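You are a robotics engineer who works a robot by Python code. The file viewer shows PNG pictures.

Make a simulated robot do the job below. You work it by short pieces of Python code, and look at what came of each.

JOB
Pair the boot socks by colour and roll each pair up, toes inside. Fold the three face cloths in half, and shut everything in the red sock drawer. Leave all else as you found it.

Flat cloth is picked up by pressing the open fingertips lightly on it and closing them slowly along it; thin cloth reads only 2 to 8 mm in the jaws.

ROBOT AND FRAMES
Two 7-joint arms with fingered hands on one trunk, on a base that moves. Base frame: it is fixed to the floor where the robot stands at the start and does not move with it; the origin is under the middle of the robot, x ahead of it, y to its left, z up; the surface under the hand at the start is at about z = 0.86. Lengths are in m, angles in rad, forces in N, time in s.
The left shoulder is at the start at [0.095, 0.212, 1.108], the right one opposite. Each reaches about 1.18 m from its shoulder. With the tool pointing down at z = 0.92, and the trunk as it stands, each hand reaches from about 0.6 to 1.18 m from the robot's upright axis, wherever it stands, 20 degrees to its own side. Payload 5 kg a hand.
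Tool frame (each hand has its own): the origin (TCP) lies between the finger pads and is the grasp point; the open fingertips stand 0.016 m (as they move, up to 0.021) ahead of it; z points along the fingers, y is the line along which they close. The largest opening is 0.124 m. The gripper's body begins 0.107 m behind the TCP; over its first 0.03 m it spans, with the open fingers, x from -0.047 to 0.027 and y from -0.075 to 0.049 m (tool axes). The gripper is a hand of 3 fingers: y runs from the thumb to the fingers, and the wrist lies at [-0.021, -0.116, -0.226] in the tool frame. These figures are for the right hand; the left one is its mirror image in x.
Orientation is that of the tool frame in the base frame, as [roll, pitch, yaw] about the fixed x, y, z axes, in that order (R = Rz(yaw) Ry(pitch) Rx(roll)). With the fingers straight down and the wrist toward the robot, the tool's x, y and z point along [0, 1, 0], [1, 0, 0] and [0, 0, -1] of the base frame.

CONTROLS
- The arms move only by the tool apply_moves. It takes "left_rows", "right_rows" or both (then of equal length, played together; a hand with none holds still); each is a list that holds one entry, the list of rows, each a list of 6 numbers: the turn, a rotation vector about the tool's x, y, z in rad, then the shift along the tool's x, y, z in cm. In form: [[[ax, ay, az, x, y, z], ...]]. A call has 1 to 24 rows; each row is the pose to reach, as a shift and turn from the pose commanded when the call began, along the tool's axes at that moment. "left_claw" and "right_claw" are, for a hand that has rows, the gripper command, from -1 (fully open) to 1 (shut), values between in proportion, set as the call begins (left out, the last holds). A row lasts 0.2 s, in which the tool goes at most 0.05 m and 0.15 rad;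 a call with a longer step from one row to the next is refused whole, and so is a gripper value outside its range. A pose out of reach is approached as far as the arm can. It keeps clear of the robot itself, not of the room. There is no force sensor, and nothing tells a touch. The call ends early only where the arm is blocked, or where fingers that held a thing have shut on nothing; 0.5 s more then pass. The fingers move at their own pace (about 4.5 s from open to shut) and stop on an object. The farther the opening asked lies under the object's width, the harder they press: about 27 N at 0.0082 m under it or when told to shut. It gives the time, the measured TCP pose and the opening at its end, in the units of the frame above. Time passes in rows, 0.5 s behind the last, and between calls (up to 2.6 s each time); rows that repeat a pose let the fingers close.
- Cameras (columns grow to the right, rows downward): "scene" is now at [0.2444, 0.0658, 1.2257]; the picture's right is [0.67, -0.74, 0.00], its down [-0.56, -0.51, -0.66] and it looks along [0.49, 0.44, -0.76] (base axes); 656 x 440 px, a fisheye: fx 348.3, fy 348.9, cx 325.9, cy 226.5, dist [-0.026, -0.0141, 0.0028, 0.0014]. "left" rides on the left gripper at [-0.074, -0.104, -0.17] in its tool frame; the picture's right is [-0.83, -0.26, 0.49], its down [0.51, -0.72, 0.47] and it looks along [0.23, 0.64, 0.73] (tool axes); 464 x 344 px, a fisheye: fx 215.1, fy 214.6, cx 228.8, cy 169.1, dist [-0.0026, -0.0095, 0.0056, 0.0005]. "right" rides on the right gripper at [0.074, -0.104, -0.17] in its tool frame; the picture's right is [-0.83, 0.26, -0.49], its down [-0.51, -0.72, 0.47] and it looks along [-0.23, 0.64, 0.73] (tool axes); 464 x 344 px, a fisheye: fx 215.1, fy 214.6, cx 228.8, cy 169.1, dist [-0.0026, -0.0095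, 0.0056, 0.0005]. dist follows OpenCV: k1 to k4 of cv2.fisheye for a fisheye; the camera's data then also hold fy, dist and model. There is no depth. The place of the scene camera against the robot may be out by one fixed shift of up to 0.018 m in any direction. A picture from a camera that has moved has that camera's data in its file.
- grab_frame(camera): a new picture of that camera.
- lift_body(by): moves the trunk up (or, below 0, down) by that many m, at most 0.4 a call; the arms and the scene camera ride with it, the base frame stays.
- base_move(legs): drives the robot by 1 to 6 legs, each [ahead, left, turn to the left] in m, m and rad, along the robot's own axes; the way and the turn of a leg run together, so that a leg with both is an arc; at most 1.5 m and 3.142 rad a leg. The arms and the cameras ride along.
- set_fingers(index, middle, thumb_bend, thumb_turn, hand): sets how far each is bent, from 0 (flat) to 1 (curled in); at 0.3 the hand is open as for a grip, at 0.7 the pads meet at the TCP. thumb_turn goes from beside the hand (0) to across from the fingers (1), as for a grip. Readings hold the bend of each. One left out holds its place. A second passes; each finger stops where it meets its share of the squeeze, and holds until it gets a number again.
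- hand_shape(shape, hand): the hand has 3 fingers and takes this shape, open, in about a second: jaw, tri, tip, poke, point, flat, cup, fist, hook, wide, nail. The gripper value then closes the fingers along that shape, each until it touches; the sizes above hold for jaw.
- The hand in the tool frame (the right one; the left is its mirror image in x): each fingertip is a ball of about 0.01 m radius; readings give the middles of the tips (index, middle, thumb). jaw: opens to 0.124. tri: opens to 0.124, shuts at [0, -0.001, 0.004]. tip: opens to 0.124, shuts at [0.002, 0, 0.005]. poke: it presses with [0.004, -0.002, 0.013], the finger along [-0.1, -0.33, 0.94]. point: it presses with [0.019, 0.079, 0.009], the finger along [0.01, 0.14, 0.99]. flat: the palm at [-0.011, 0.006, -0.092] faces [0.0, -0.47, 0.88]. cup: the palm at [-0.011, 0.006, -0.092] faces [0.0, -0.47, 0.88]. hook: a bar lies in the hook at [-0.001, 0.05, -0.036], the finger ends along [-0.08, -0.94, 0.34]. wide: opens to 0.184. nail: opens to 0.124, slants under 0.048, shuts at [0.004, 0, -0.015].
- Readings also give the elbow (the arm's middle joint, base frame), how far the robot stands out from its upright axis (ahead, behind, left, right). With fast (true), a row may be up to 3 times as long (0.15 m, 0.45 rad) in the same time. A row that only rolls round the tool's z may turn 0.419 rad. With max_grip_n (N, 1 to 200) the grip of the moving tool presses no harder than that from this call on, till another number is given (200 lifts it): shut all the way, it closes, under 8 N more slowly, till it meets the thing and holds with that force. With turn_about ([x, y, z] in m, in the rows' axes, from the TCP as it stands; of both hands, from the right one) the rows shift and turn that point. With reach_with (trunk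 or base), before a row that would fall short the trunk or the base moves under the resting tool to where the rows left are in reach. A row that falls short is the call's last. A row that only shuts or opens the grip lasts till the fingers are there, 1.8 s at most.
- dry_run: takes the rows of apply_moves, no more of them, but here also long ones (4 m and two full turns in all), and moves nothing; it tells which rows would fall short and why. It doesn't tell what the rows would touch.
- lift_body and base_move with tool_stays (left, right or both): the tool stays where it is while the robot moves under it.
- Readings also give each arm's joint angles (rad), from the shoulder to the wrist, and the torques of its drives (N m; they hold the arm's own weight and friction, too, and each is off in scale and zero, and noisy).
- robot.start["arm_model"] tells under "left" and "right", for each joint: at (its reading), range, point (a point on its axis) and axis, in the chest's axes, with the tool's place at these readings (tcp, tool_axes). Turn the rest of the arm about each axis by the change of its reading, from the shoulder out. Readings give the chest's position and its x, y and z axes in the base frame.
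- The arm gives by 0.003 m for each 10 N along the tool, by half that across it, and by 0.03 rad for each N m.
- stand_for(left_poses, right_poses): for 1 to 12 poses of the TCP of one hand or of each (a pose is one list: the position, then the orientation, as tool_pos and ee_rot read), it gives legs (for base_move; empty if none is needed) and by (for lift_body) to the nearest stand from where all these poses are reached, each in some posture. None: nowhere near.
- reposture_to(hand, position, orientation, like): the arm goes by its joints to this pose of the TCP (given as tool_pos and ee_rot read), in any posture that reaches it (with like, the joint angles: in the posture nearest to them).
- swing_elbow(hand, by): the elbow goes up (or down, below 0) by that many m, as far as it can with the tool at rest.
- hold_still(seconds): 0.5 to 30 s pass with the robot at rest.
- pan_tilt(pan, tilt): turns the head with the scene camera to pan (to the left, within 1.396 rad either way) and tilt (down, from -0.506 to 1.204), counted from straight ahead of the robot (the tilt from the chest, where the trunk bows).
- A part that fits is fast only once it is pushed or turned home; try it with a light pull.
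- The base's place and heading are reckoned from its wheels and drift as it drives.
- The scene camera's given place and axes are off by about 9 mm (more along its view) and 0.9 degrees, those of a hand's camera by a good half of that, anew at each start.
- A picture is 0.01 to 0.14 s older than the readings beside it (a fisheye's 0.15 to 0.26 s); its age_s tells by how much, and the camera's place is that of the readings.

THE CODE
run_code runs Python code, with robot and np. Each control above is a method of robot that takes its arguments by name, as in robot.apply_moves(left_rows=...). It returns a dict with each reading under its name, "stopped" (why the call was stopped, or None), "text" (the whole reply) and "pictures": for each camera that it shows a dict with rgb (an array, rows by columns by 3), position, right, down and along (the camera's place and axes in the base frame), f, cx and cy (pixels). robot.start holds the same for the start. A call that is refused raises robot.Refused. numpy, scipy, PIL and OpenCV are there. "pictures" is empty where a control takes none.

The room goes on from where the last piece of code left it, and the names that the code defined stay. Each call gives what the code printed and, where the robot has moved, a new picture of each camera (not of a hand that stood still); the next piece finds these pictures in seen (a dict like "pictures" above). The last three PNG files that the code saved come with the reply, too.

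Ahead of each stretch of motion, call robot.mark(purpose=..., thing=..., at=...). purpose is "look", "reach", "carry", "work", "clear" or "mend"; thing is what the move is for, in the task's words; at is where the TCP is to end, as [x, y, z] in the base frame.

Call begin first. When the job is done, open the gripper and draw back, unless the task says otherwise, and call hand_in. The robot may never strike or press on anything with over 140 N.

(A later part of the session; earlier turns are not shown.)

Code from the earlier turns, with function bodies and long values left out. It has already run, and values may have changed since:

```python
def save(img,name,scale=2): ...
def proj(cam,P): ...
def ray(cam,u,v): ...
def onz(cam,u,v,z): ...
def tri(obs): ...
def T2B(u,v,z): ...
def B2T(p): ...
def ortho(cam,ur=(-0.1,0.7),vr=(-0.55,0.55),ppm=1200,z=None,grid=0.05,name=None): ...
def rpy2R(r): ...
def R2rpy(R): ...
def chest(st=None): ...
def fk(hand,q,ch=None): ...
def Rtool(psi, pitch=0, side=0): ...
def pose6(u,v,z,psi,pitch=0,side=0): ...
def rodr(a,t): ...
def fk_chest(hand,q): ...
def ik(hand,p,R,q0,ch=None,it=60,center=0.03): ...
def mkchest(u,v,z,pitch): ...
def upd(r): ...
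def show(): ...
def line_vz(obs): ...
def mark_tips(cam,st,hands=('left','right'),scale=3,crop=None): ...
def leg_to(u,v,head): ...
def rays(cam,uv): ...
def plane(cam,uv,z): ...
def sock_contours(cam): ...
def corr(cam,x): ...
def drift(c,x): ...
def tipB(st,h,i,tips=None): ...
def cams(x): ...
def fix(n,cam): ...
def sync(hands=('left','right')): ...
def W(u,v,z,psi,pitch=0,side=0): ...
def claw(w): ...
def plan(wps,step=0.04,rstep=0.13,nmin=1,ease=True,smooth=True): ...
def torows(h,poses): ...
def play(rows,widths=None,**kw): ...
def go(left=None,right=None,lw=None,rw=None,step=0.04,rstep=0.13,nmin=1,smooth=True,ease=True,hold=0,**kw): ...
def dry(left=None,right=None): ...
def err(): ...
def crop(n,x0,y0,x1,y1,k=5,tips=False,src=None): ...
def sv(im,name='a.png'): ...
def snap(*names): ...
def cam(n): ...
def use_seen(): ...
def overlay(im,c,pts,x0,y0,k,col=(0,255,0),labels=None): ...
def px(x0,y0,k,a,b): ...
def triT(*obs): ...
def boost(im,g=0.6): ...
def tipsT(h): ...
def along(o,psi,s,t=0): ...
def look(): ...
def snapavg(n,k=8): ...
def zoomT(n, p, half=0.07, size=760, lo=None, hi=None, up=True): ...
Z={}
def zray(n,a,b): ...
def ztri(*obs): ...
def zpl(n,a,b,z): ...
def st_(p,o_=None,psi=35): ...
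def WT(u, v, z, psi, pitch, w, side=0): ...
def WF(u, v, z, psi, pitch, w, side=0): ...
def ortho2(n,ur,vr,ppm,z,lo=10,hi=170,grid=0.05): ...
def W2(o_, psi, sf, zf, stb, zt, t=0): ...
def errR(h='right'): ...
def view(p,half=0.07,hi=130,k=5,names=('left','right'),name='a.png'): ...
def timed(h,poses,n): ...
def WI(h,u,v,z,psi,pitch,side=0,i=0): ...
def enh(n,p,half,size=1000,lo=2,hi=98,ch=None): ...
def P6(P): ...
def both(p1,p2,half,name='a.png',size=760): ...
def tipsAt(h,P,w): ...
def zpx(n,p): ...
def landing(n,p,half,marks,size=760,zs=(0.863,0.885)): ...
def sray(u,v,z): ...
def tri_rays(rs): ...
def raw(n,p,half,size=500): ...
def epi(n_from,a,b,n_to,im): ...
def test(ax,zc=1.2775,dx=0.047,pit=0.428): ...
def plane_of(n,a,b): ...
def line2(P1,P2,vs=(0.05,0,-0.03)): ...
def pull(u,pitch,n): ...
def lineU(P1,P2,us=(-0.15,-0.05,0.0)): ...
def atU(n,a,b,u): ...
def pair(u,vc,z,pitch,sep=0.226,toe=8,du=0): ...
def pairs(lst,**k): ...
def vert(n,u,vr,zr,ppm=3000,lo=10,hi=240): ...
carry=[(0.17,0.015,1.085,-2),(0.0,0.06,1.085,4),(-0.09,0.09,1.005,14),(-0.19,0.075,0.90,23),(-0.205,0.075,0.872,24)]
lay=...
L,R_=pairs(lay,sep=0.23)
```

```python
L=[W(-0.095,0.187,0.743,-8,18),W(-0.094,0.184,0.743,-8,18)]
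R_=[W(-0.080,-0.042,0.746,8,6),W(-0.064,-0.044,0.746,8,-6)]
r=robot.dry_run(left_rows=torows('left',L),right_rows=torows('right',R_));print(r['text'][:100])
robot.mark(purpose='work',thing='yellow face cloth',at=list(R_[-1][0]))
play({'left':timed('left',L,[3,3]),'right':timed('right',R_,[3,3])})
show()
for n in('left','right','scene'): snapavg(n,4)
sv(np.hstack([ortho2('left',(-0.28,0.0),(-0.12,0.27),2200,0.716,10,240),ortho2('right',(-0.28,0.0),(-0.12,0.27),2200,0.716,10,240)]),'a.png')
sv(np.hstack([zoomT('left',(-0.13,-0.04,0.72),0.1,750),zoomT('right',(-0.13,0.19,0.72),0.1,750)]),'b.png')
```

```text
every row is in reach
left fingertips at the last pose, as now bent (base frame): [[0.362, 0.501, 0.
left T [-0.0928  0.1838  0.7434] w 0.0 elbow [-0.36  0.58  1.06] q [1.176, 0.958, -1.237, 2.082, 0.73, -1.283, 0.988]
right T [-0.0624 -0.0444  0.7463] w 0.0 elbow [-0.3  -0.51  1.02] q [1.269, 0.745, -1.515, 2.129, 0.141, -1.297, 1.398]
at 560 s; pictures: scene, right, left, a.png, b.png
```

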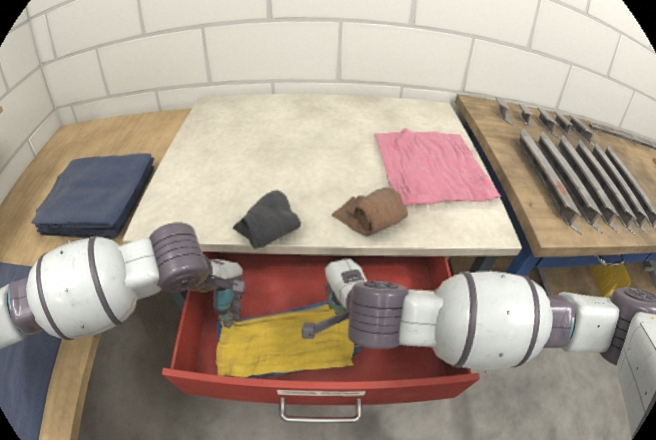

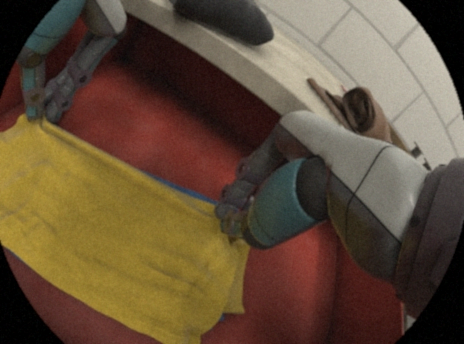

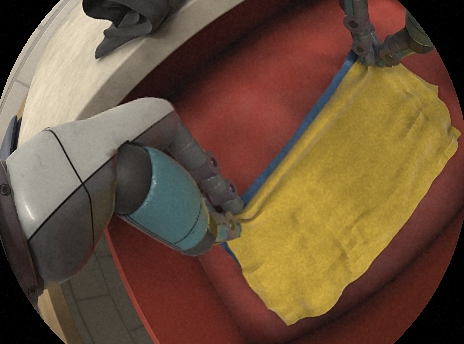

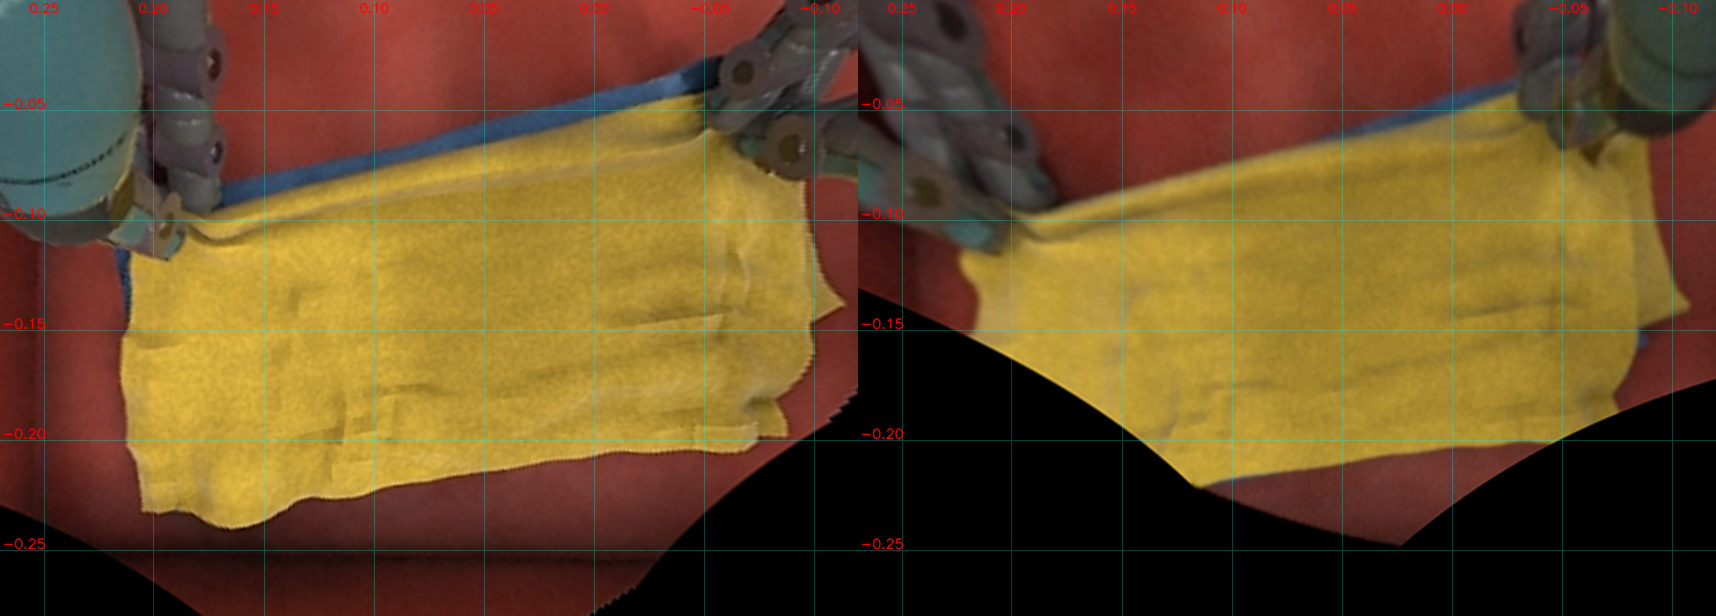

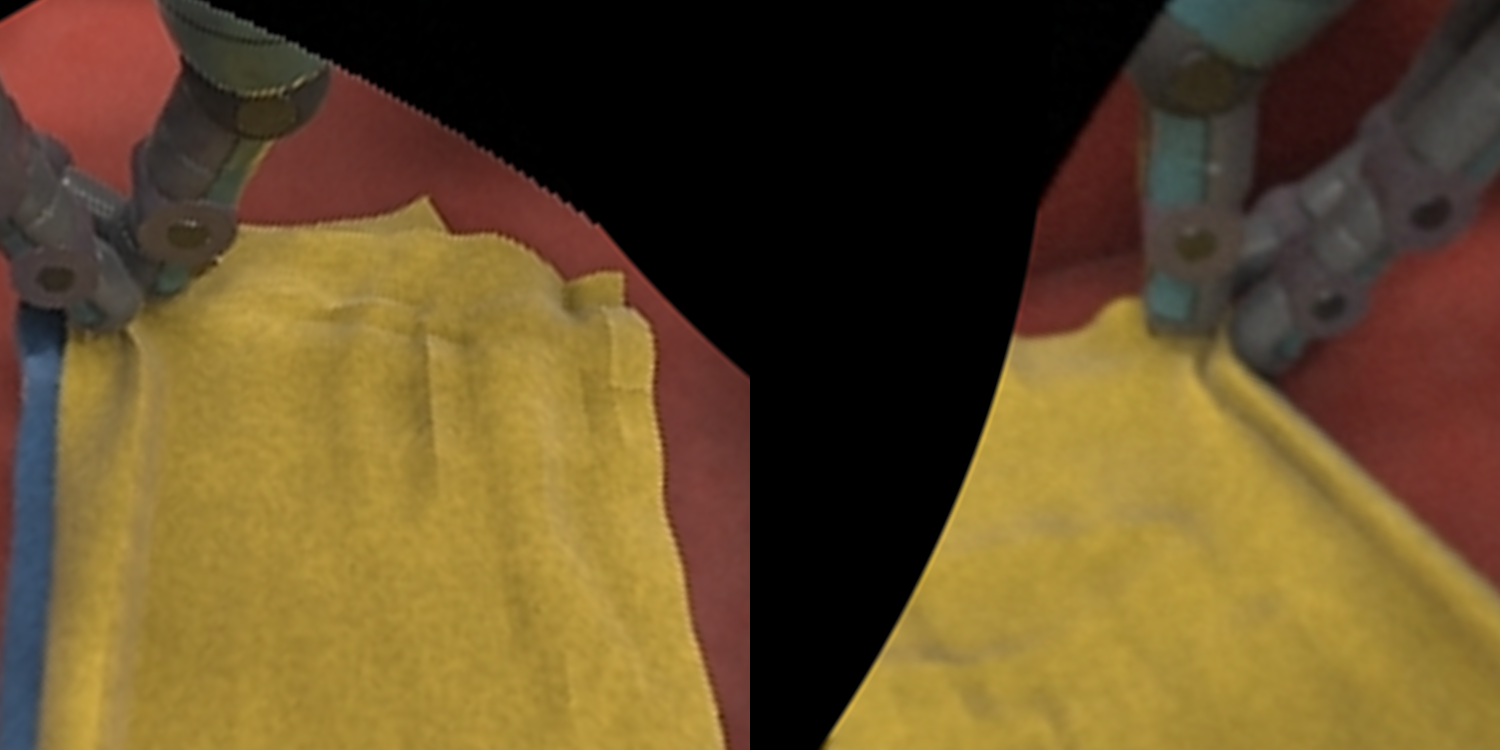

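```python
robot.mark(purpose='mend',thing='yellow face cloth',at=list(T2B(-0.16,-0.043,0.90)))
L=[W(-0.080,0.186,0.745,-8,6),W(-0.064,0.188,0.746,-8,-6)]
R_=[W(-0.066,-0.042,0.746,8,-5),W(-0.068,-0.040,0.746,8,-4)]
l2,r2=pairs([(-0.10,0.074,0.783,6),(-0.145,0.074,0.83,17),(-0.168,0.074,0.865,20),(-0.16,0.074,0.91,20)],sep=0.229)
r=robot.dry_run(left_rows=torows('left',L+l2),right_rows=torows('right',R_+r2));print(r['text'][:100])
rows={'left':timed('left',L+l2,[2,2,3,3,2,2]),'right':timed('right',R_+r2,[2,2,3,3,2,2])}
print(len(rows['left']),len(rows['right']))
play(rows);show()
```

```text
every row is in reach
left fingertips at the last pose, as now bent (base frame): [[0.298, 0.483, 0.
14 14
left T [-0.1589  0.1885  0.9103] w 0.0 elbow [-0.37  0.62  1.12] q [1.323, 1.075, -1.108, 2.389, 0.991, -1.55, 1.07]
right T [-0.1582 -0.0413  0.91  ] w 0.0 elbow [-0.24 -0.5   1.09] q [1.501, 0.714, -1.323, 2.323, 0.941, -1.696, 1.344]
at 564 s; pictures: scene, right, left
```

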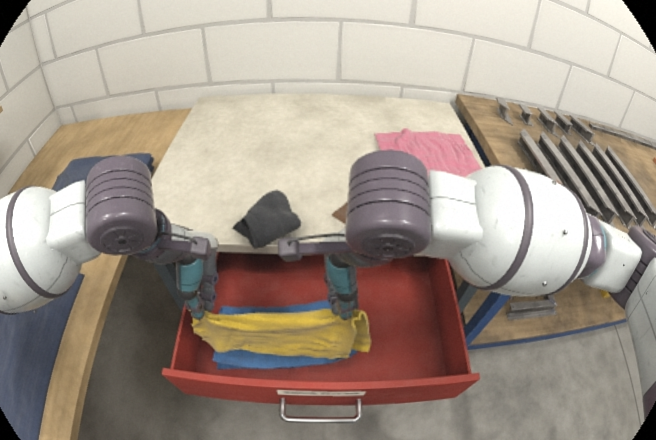

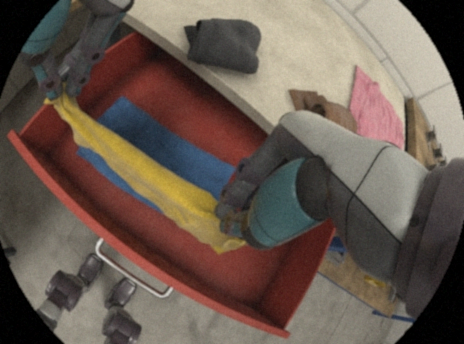

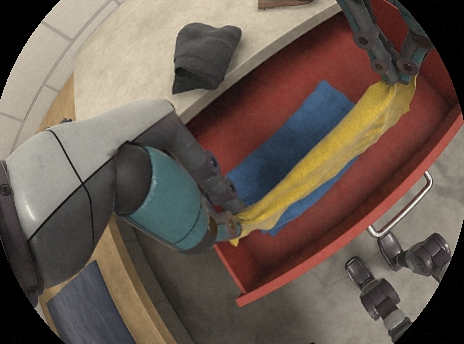

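```python
carry=[(-0.125,0.07,0.99,17),(-0.05,0.062,1.075,8),(0.06,0.052,1.095,0),(0.17,0.044,1.08,-6),(0.222,0.04,1.03,-8)]
lay=[(0.232,0.04,1.004,-8),(0.258,0.04,0.974,-8),(0.285,0.04,0.946,-6),(0.313,0.04,0.918,-4),(0.338,0.04,0.892,-2)]
L,R_=pairs(carry,sep=0.229);l2,r2=pairs(lay,sep=0.229)
r=robot.dry_run(left_rows=torows('left',L+l2),right_rows=torows('right',R_+r2));print(r['text'][:100])
robot.mark(purpose='mend',thing='yellow face cloth',at=list(r2[-1][0]))
go(left=L,right=R_,step=0.032)
go(left=l2,right=r2,step=0.016)
show()
for n in('left','right','scene'): snapavg(n,4)
sv(np.hstack([ortho2('left',(0.14,0.40),(-0.17,0.23),2200,0.864,10,240),ortho2('right',(0.14,0.40),(-0.17,0.23),2200,0.864,10,240)]),'a.png')
sv(ortho2('scene',(0.1,0.45),(-0.2,0.25),2200,0.864,10,240),'b.png')
sv(ortho2('scene',(-0.3,0.0),(-0.3,0.3),2000,0.706,10,240),'c.png')
```

```text
every row is in reach
left fingertips at the last pose, as now bent (base frame): [[0.782, 0.619, 0.
left T [0.3389 0.1546 0.8923] w 0.0 elbow [-0.17  0.4   1.1 ] q [1.569, 0.476, -1.096, 1.138, 0.815, -1.019, 0.492]
right T [ 0.3397 -0.0745  0.8919] w 0.0 elbow [-0.15 -0.36  1.12] q [1.649, 0.379, -1.25, 1.101, 0.813, -1.009, 0.635]
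at 574 s; pictures: scene, right, left, a.png, b.png, c.png
```

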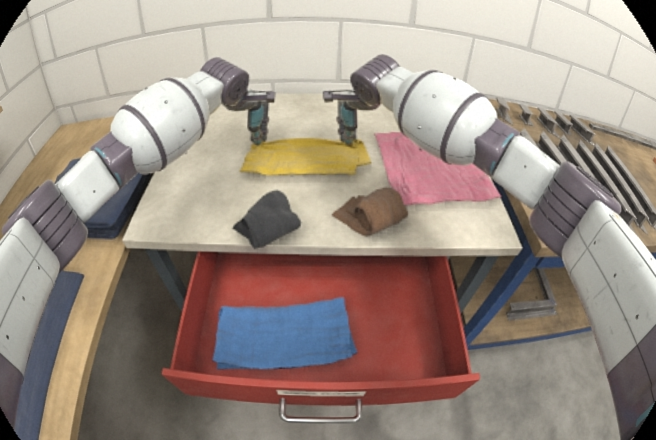

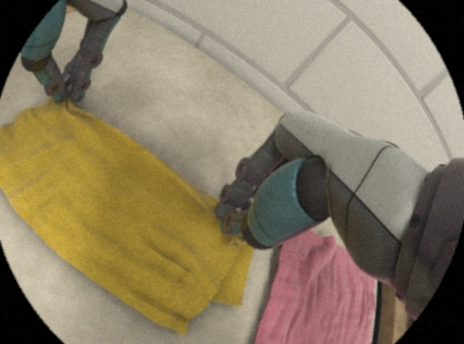

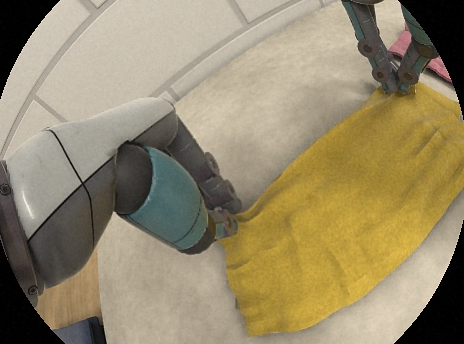

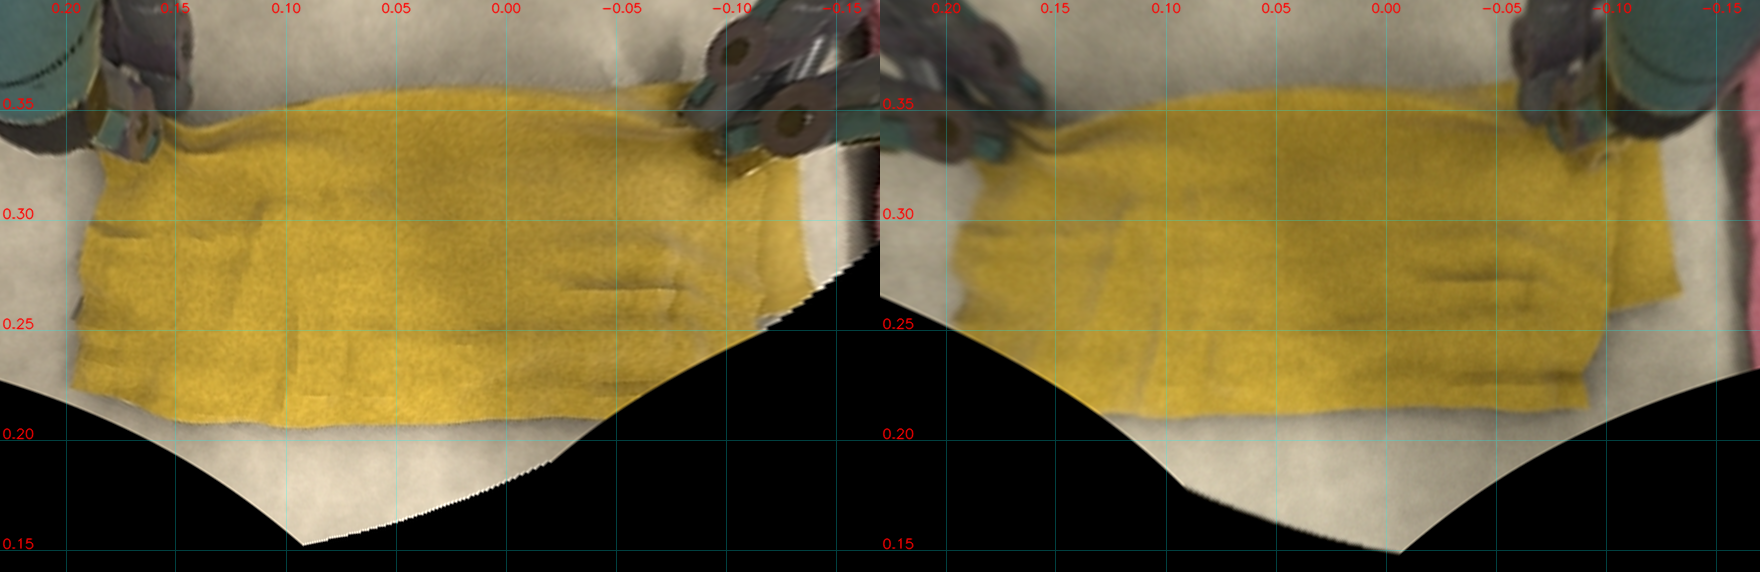

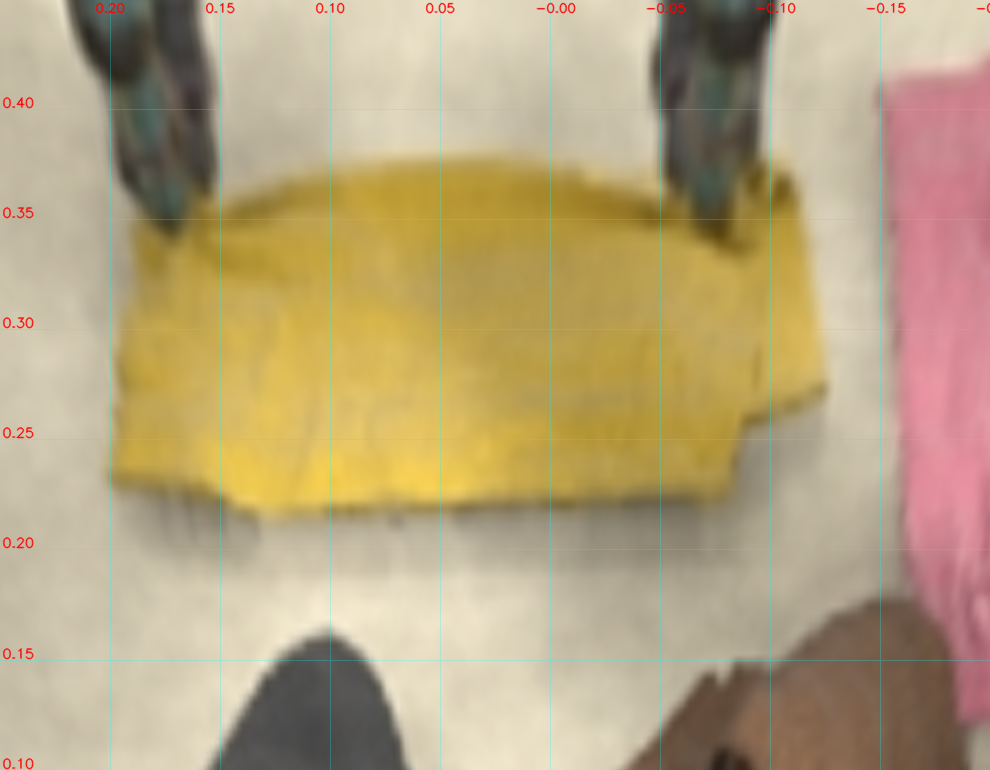

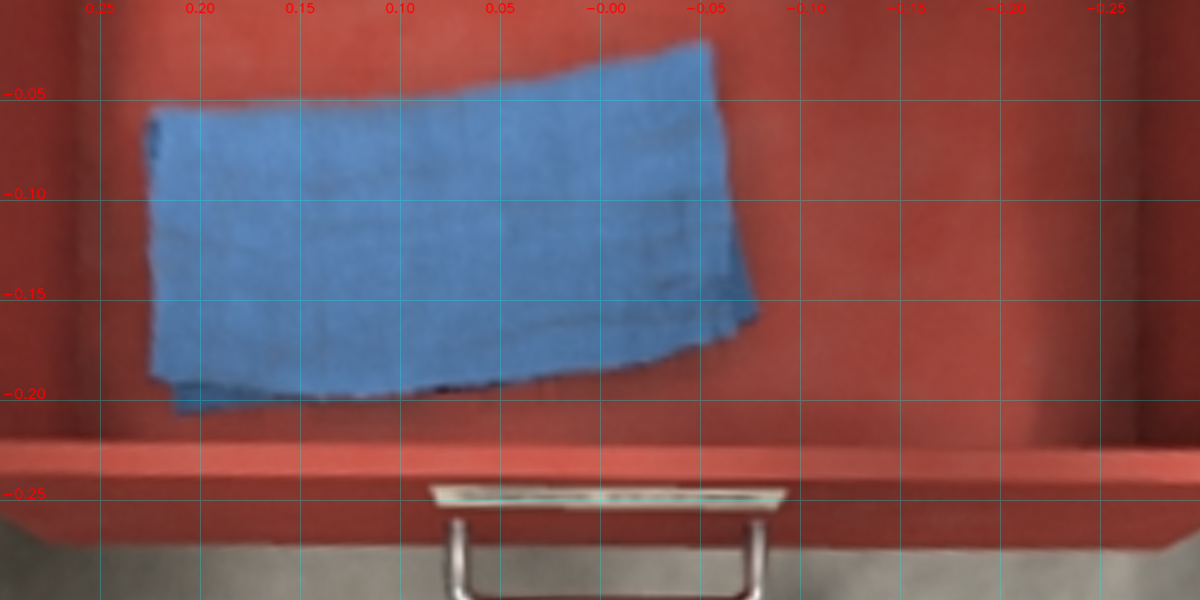

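```python
robot.mark(purpose='mend',thing='yellow face cloth',at=list(T2B(0.244,-0.075,0.905)))
L=[W(0.340,0.1545,0.884,-8,-2),W(0.340,0.1545,0.886,-8,-2),W(0.335,0.156,0.915,-7,-2),W(0.29,0.17,0.928,-3,-2),W(0.249,0.178,0.912,1,-2)]
R_=[W(0.340,-0.0745,0.884,8,-2),W(0.340,-0.0745,0.886,8,-2),W(0.335,-0.0745,0.915,7,-2),W(0.288,-0.075,0.928,3,-2),W(0.244,-0.075,0.912,0,-2)]
n=[3,4,2,2,3]
play({'left':timed('left',L,n),'right':timed('right',R_,n)},{'left':0.036,'right':0.036})
show();print(tipsT('left'),tipsT('right'))
for n in('left','right','scene'): snapavg(n,6)
sv(np.hstack([ortho2('left',(0.14,0.40),(-0.17,0.23),2200,0.864,10,240),ortho2('right',(0.14,0.40),(-0.17,0.23),2200,0.864,10,240)]),'a.png')
sv(ortho2('scene',(0.1,0.45),(-0.2,0.25),2200,0.864,10,240),'b.png')
```

```text
left T [0.2494 0.1783 0.9125] w 0.0377 elbow [-0.22  0.47  1.09] q [1.499, 0.649, -1.091, 1.52, 0.682, -1.21, 0.831]
right T [ 0.2457 -0.0746  0.9125] w 0.0357 elbow [-0.18 -0.42  1.11] q [1.602, 0.52, -1.255, 1.496, 0.67, -1.236, 0.974]
[array([0.2764, 0.1711, 0.9088]), array([0.2771, 0.1933, 0.9079]), array([0.2211, 0.1774, 0.9083])] [array([ 0.2733, -0.0661,  0.9081]), array([ 0.2741, -0.0903,  0.9082]), array([ 0.2165, -0.0752,  0.9071])]
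at 578 s; pictures: scene, right, left, a.png, b.png
```

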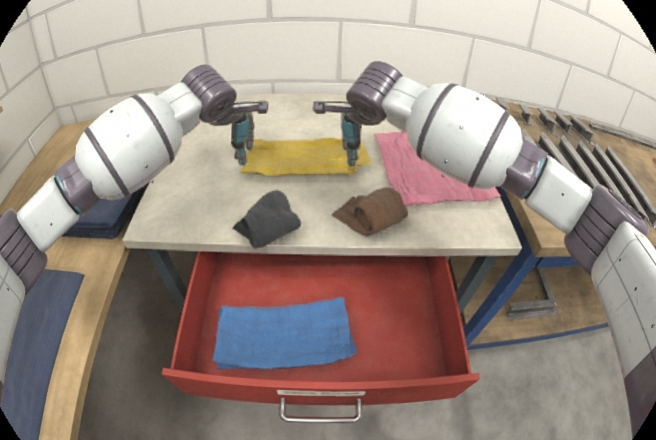

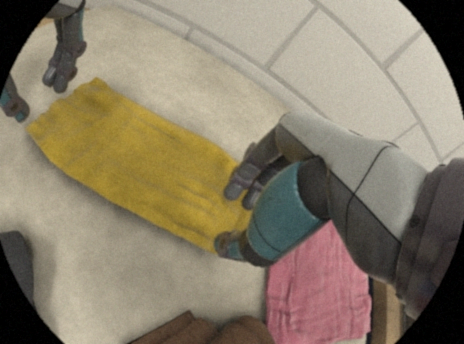

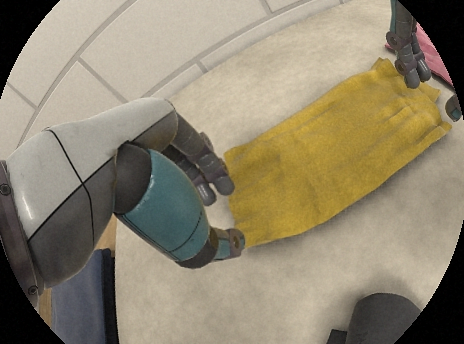

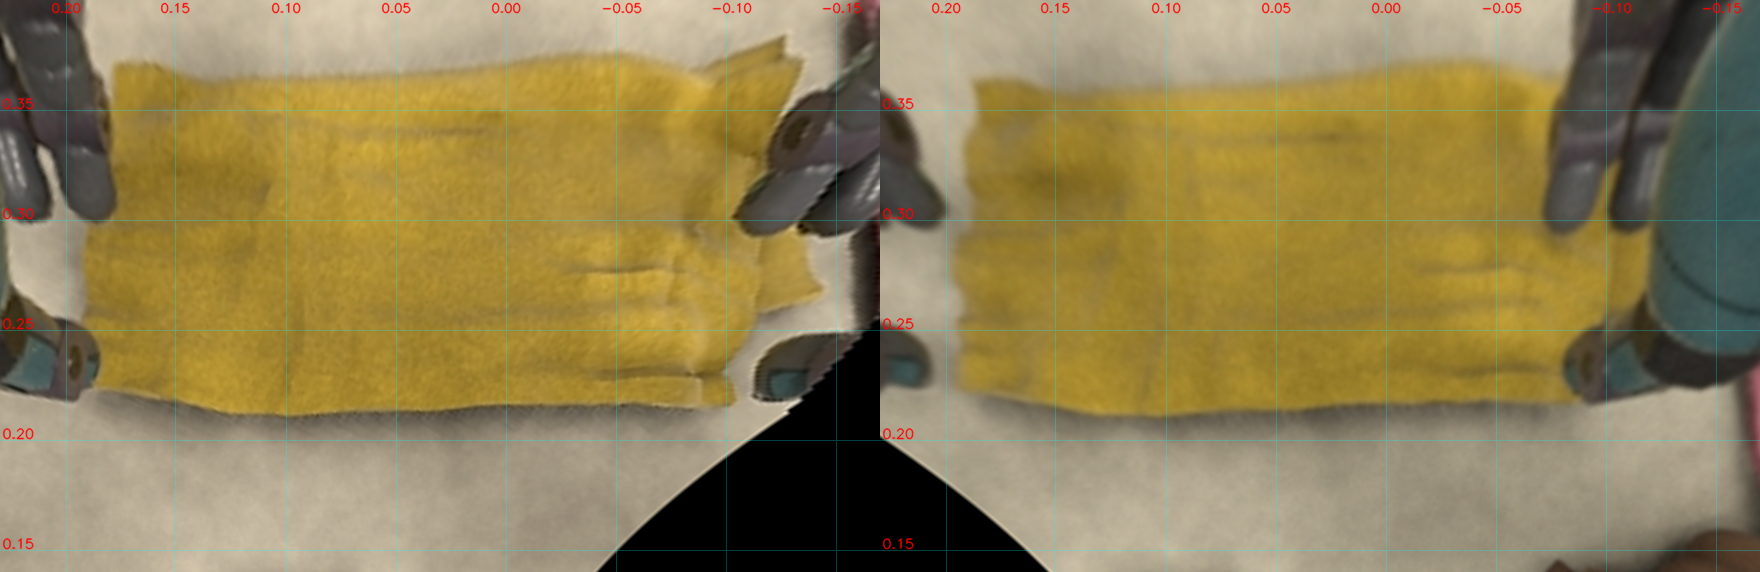

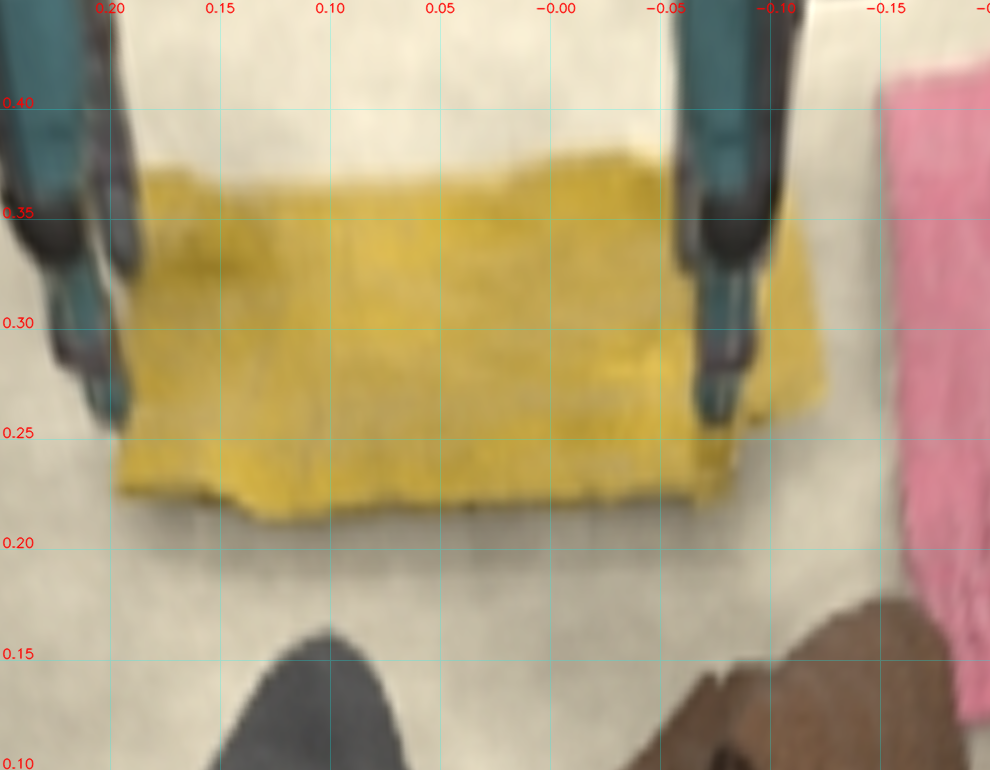

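```python
ims=[zoomT(n,(0.24,0.165,0.866),0.06,600,30,220) for n in('left','right','scene')];ZL=dict(Z)
sv(np.hstack(ims),'a.png')
ims=[zoomT(n,(0.24,-0.075,0.866),0.06,600,30,220) for n in('left','right','scene')];ZR=dict(Z)
sv(np.hstack(ims),'b.png')
sv(zoomT('left',(0.35,-0.10,0.87),0.05,700,30,220),'c.png')
```

```text
at 578 s; pictures: a.png, b.png, c.png
```

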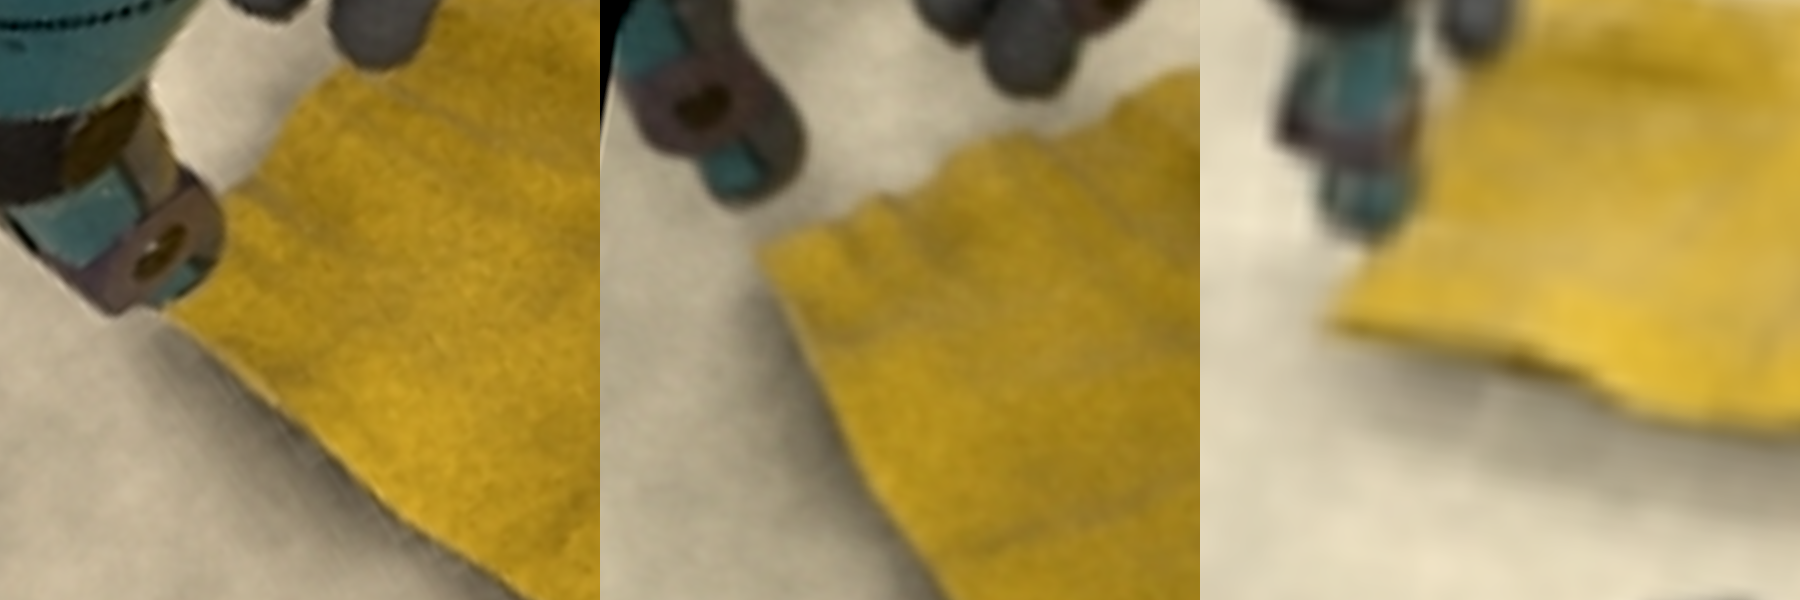

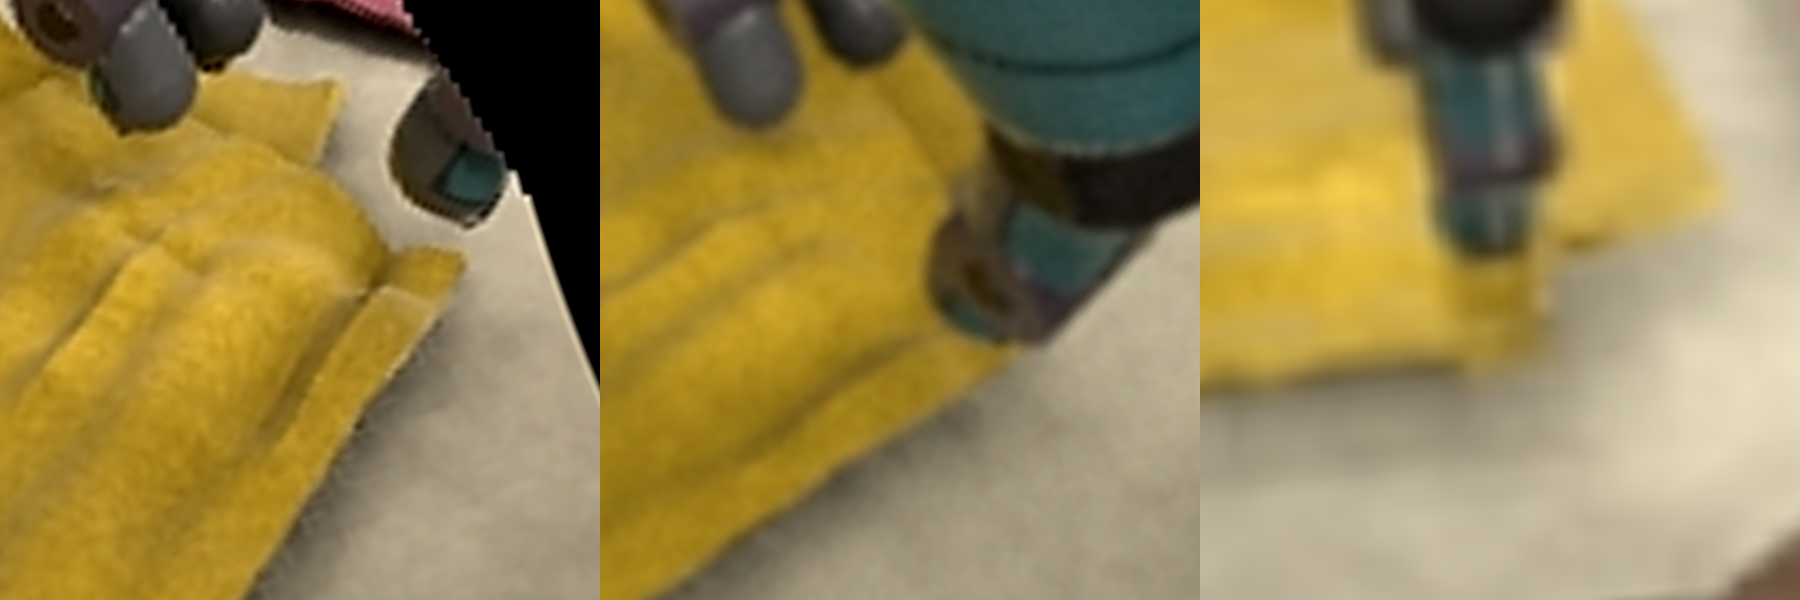

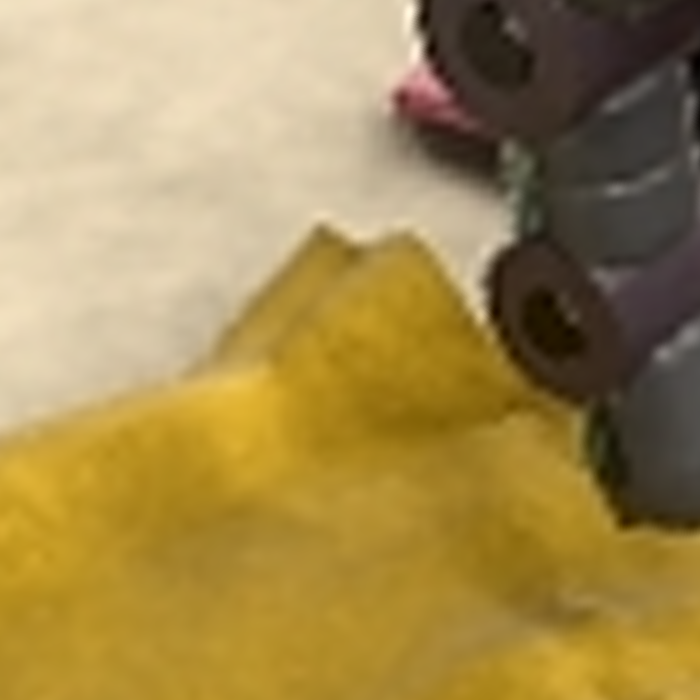

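```python
Z.update(ZL);print('L corner',ztri(('right',160,243),('scene',128,325)), zpl('right',160,243,0.866), zpl('right',160,243,0.872))
print('L edge pts from left cam',[zpl('left',a,b,0.868) for a,b in[(165,310),(225,192),(300,100),(270,405)]])
Z.update(ZR);print('R corner',ztri(('left',465,257),('scene',345,365)), zpl('left',465,257,0.866), zpl('left',465,257,0.872))
print('R under corner',ztri(('left',342,85),('scene',525,205)))
print('R edge pts from right cam',[zpl('right',a,b,0.868) for a,b in[(425,348),(230,465),(350,190),(275,70)]])
```

```text
L corner (array([0.225, 0.196, 0.864]), [0.0006, 0.0006]) [0.224 0.194 0.866] [0.222 0.189 0.872]
L edge pts from left cam [array([0.223, 0.186, 0.868]), array([0.253, 0.191, 0.868]), array([0.281, 0.191, 0.868]), array([0.217, 0.157, 0.868])]
R corner (array([ 0.207, -0.082,  0.88 ]), [0.0049, 0.0049]) [ 0.216 -0.102  0.866] [ 0.214 -0.096  0.872]
R under corner (array([ 0.255, -0.124,  0.878]), [0.003, 0.003])
R edge pts from right cam [array([ 0.216, -0.088,  0.868]), array([ 0.218, -0.043,  0.868]), array([ 0.255, -0.098,  0.868]), array([ 0.291, -0.105,  0.868])]
at 578 s; pictures: none, as the robot has not moved
```

```python
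PL=W(0.2505,0.177,0.8735,1,-2);PR=W(0.242,-0.075,0.8725,0,-2)
robot.mark(purpose='mend',thing='yellow face cloth',at=list(PR[0]))
go(left=PL,right=PR,lw=0.034,rw=0.032,step=0.012)
show();print(tipsT('left'),tipsT('right'))
r=play({'left':timed('left',[PL],[9]),'right':timed('right',[PR],[9])},{'left':0,'right':0})
show();print(tipsT('left'),tipsT('right'))
PL=W(0.256,0.177,0.91,1,-2);PR=W(0.248,-0.075,0.91,0,-2)
go(left=PL,right=PR,step=0.012)
for n in('left','right','scene'): snapavg(n,4)
sv(np.hstack([zoomT(n,(0.26,0.165,0.885),0.07,600,30,220) for n in('left','right','scene')]),'a.png')
sv(np.hstack([zoomT(n,(0.26,-0.08,0.885),0.07,600,30,220) for n in('left','right','scene')]),'b.png')
```

```text
left T [0.2501 0.1766 0.8769] w 0.0357 elbow [-0.22  0.47  1.08] q [1.473, 0.641, -1.117, 1.489, 0.654, -1.154, 0.846]
right T [ 0.2435 -0.075   0.8766] w 0.0316 elbow [-0.18 -0.42  1.1 ] q [1.571, 0.518, -1.281, 1.475, 0.635, -1.185, 0.998]
[array([0.2765, 0.1685, 0.873 ]), array([0.2765, 0.1922, 0.8732]), array([0.2233, 0.1762, 0.8717])] [array([ 0.2684, -0.0674,  0.8733]), array([ 0.2699, -0.0917,  0.8738]), array([ 0.2176, -0.0747,  0.871 ])]
left T [0.2502 0.1764 0.878 ] w 0.0 elbow [-0.22  0.47  1.08] q [1.473, 0.641, -1.117, 1.489, 0.656, -1.154, 0.846]
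right T [ 0.243  -0.0755  0.8777] w 0.0 elbow [-0.18 -0.42  1.1 ] q [1.573, 0.518, -1.281, 1.477, 0.637, -1.189, 0.997]
[array([0.2587, 0.1664, 0.8725]), array([0.2552, 0.1924, 0.8745]), array([0.2389, 0.1767, 0.8734])] [array([ 0.2517, -0.0657,  0.8722]), array([ 0.2465, -0.0907,  0.8736]), array([ 0.2339, -0.0741,  0.872 ])]
at 585 s; pictures: scene, right, left, a.png, b.png
```

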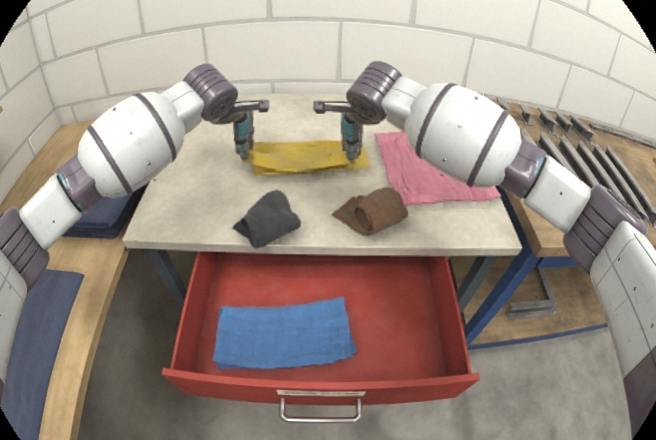

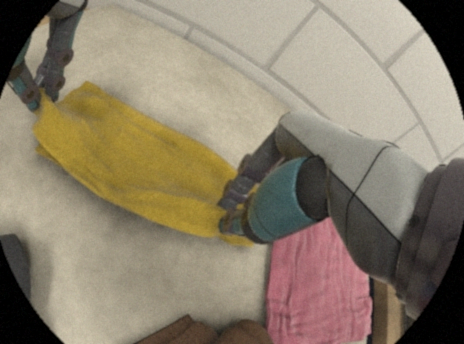

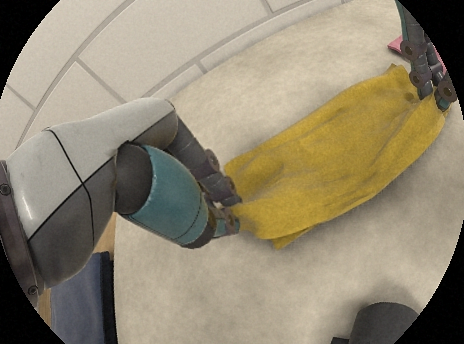

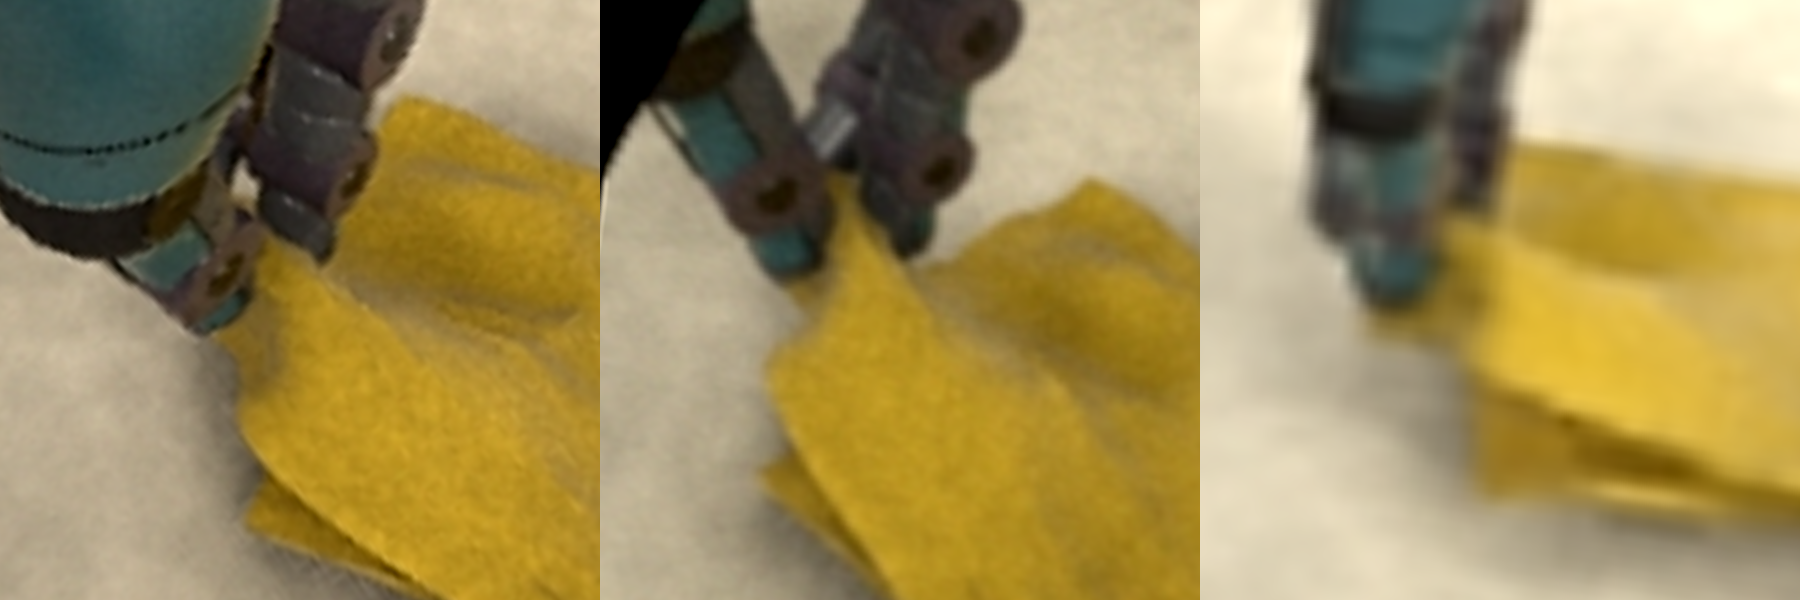

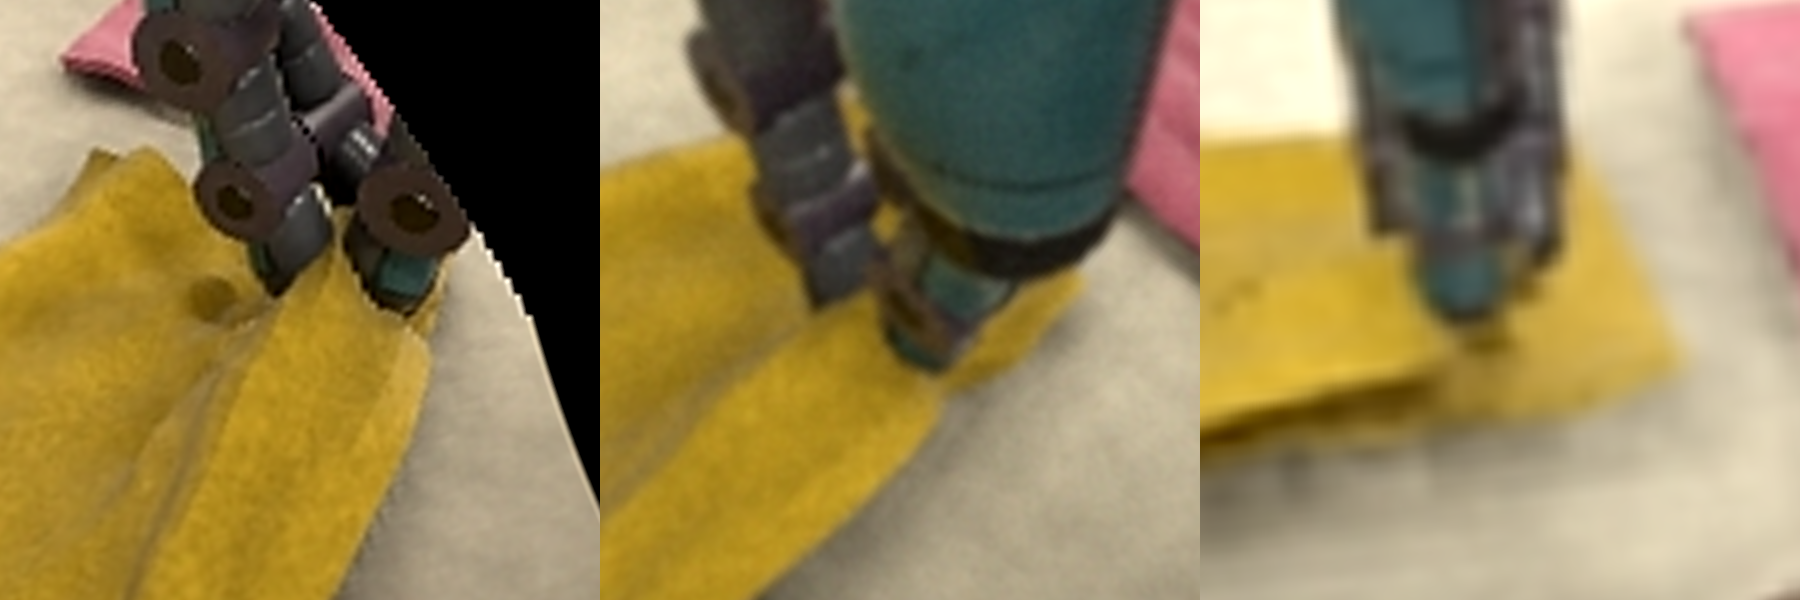

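```python
SEP=0.252
def prs(lst,sep=None,toe=0):
    return pairs(lst,sep=sep or SEP,toe=toe)
L,R_=prs([(0.30,0.048,0.975,-2),(0.325,0.044,1.04,0),(0.305,0.04,1.11,4),(0.27,0.04,1.17,6)])
r=robot.dry_run(left_rows=torows('left',L),right_rows=torows('right',R_));print(r['text'][:100])
robot.mark(purpose='mend',thing='yellow face cloth',at=list(R_[-1][0]))
go(left=L,right=R_,step=0.025)
show()
for n in('left','right','scene'): snapavg(n,6)
sv(vert('scene',0.27,(-0.18,0.26),(0.84,1.22),2400),'a.png')
sv(np.hstack([zoomT('left',(0.27,-0.02,1.03),0.16,750),zoomT('right',(0.27,0.10,1.03),0.16,750)]),'b.png')
```

```text
every row is in reach
left fingertips at the last pose, as now bent (base frame): [[0.718, 0.609, 1.
left T [0.2711 0.1656 1.1699] w 0.0 elbow [-0.15  0.42  1.23] q [1.866, 0.527, -1.019, 1.321, 0.974, -1.576, 0.635]
right T [ 0.271  -0.0853  1.1701] w 0.0 elbow [-0.13 -0.38  1.25] q [1.927, 0.428, -1.129, 1.292, 1.0, -1.552, 0.737]
at 593 s; pictures: scene, right, left, a.png, b.png
```

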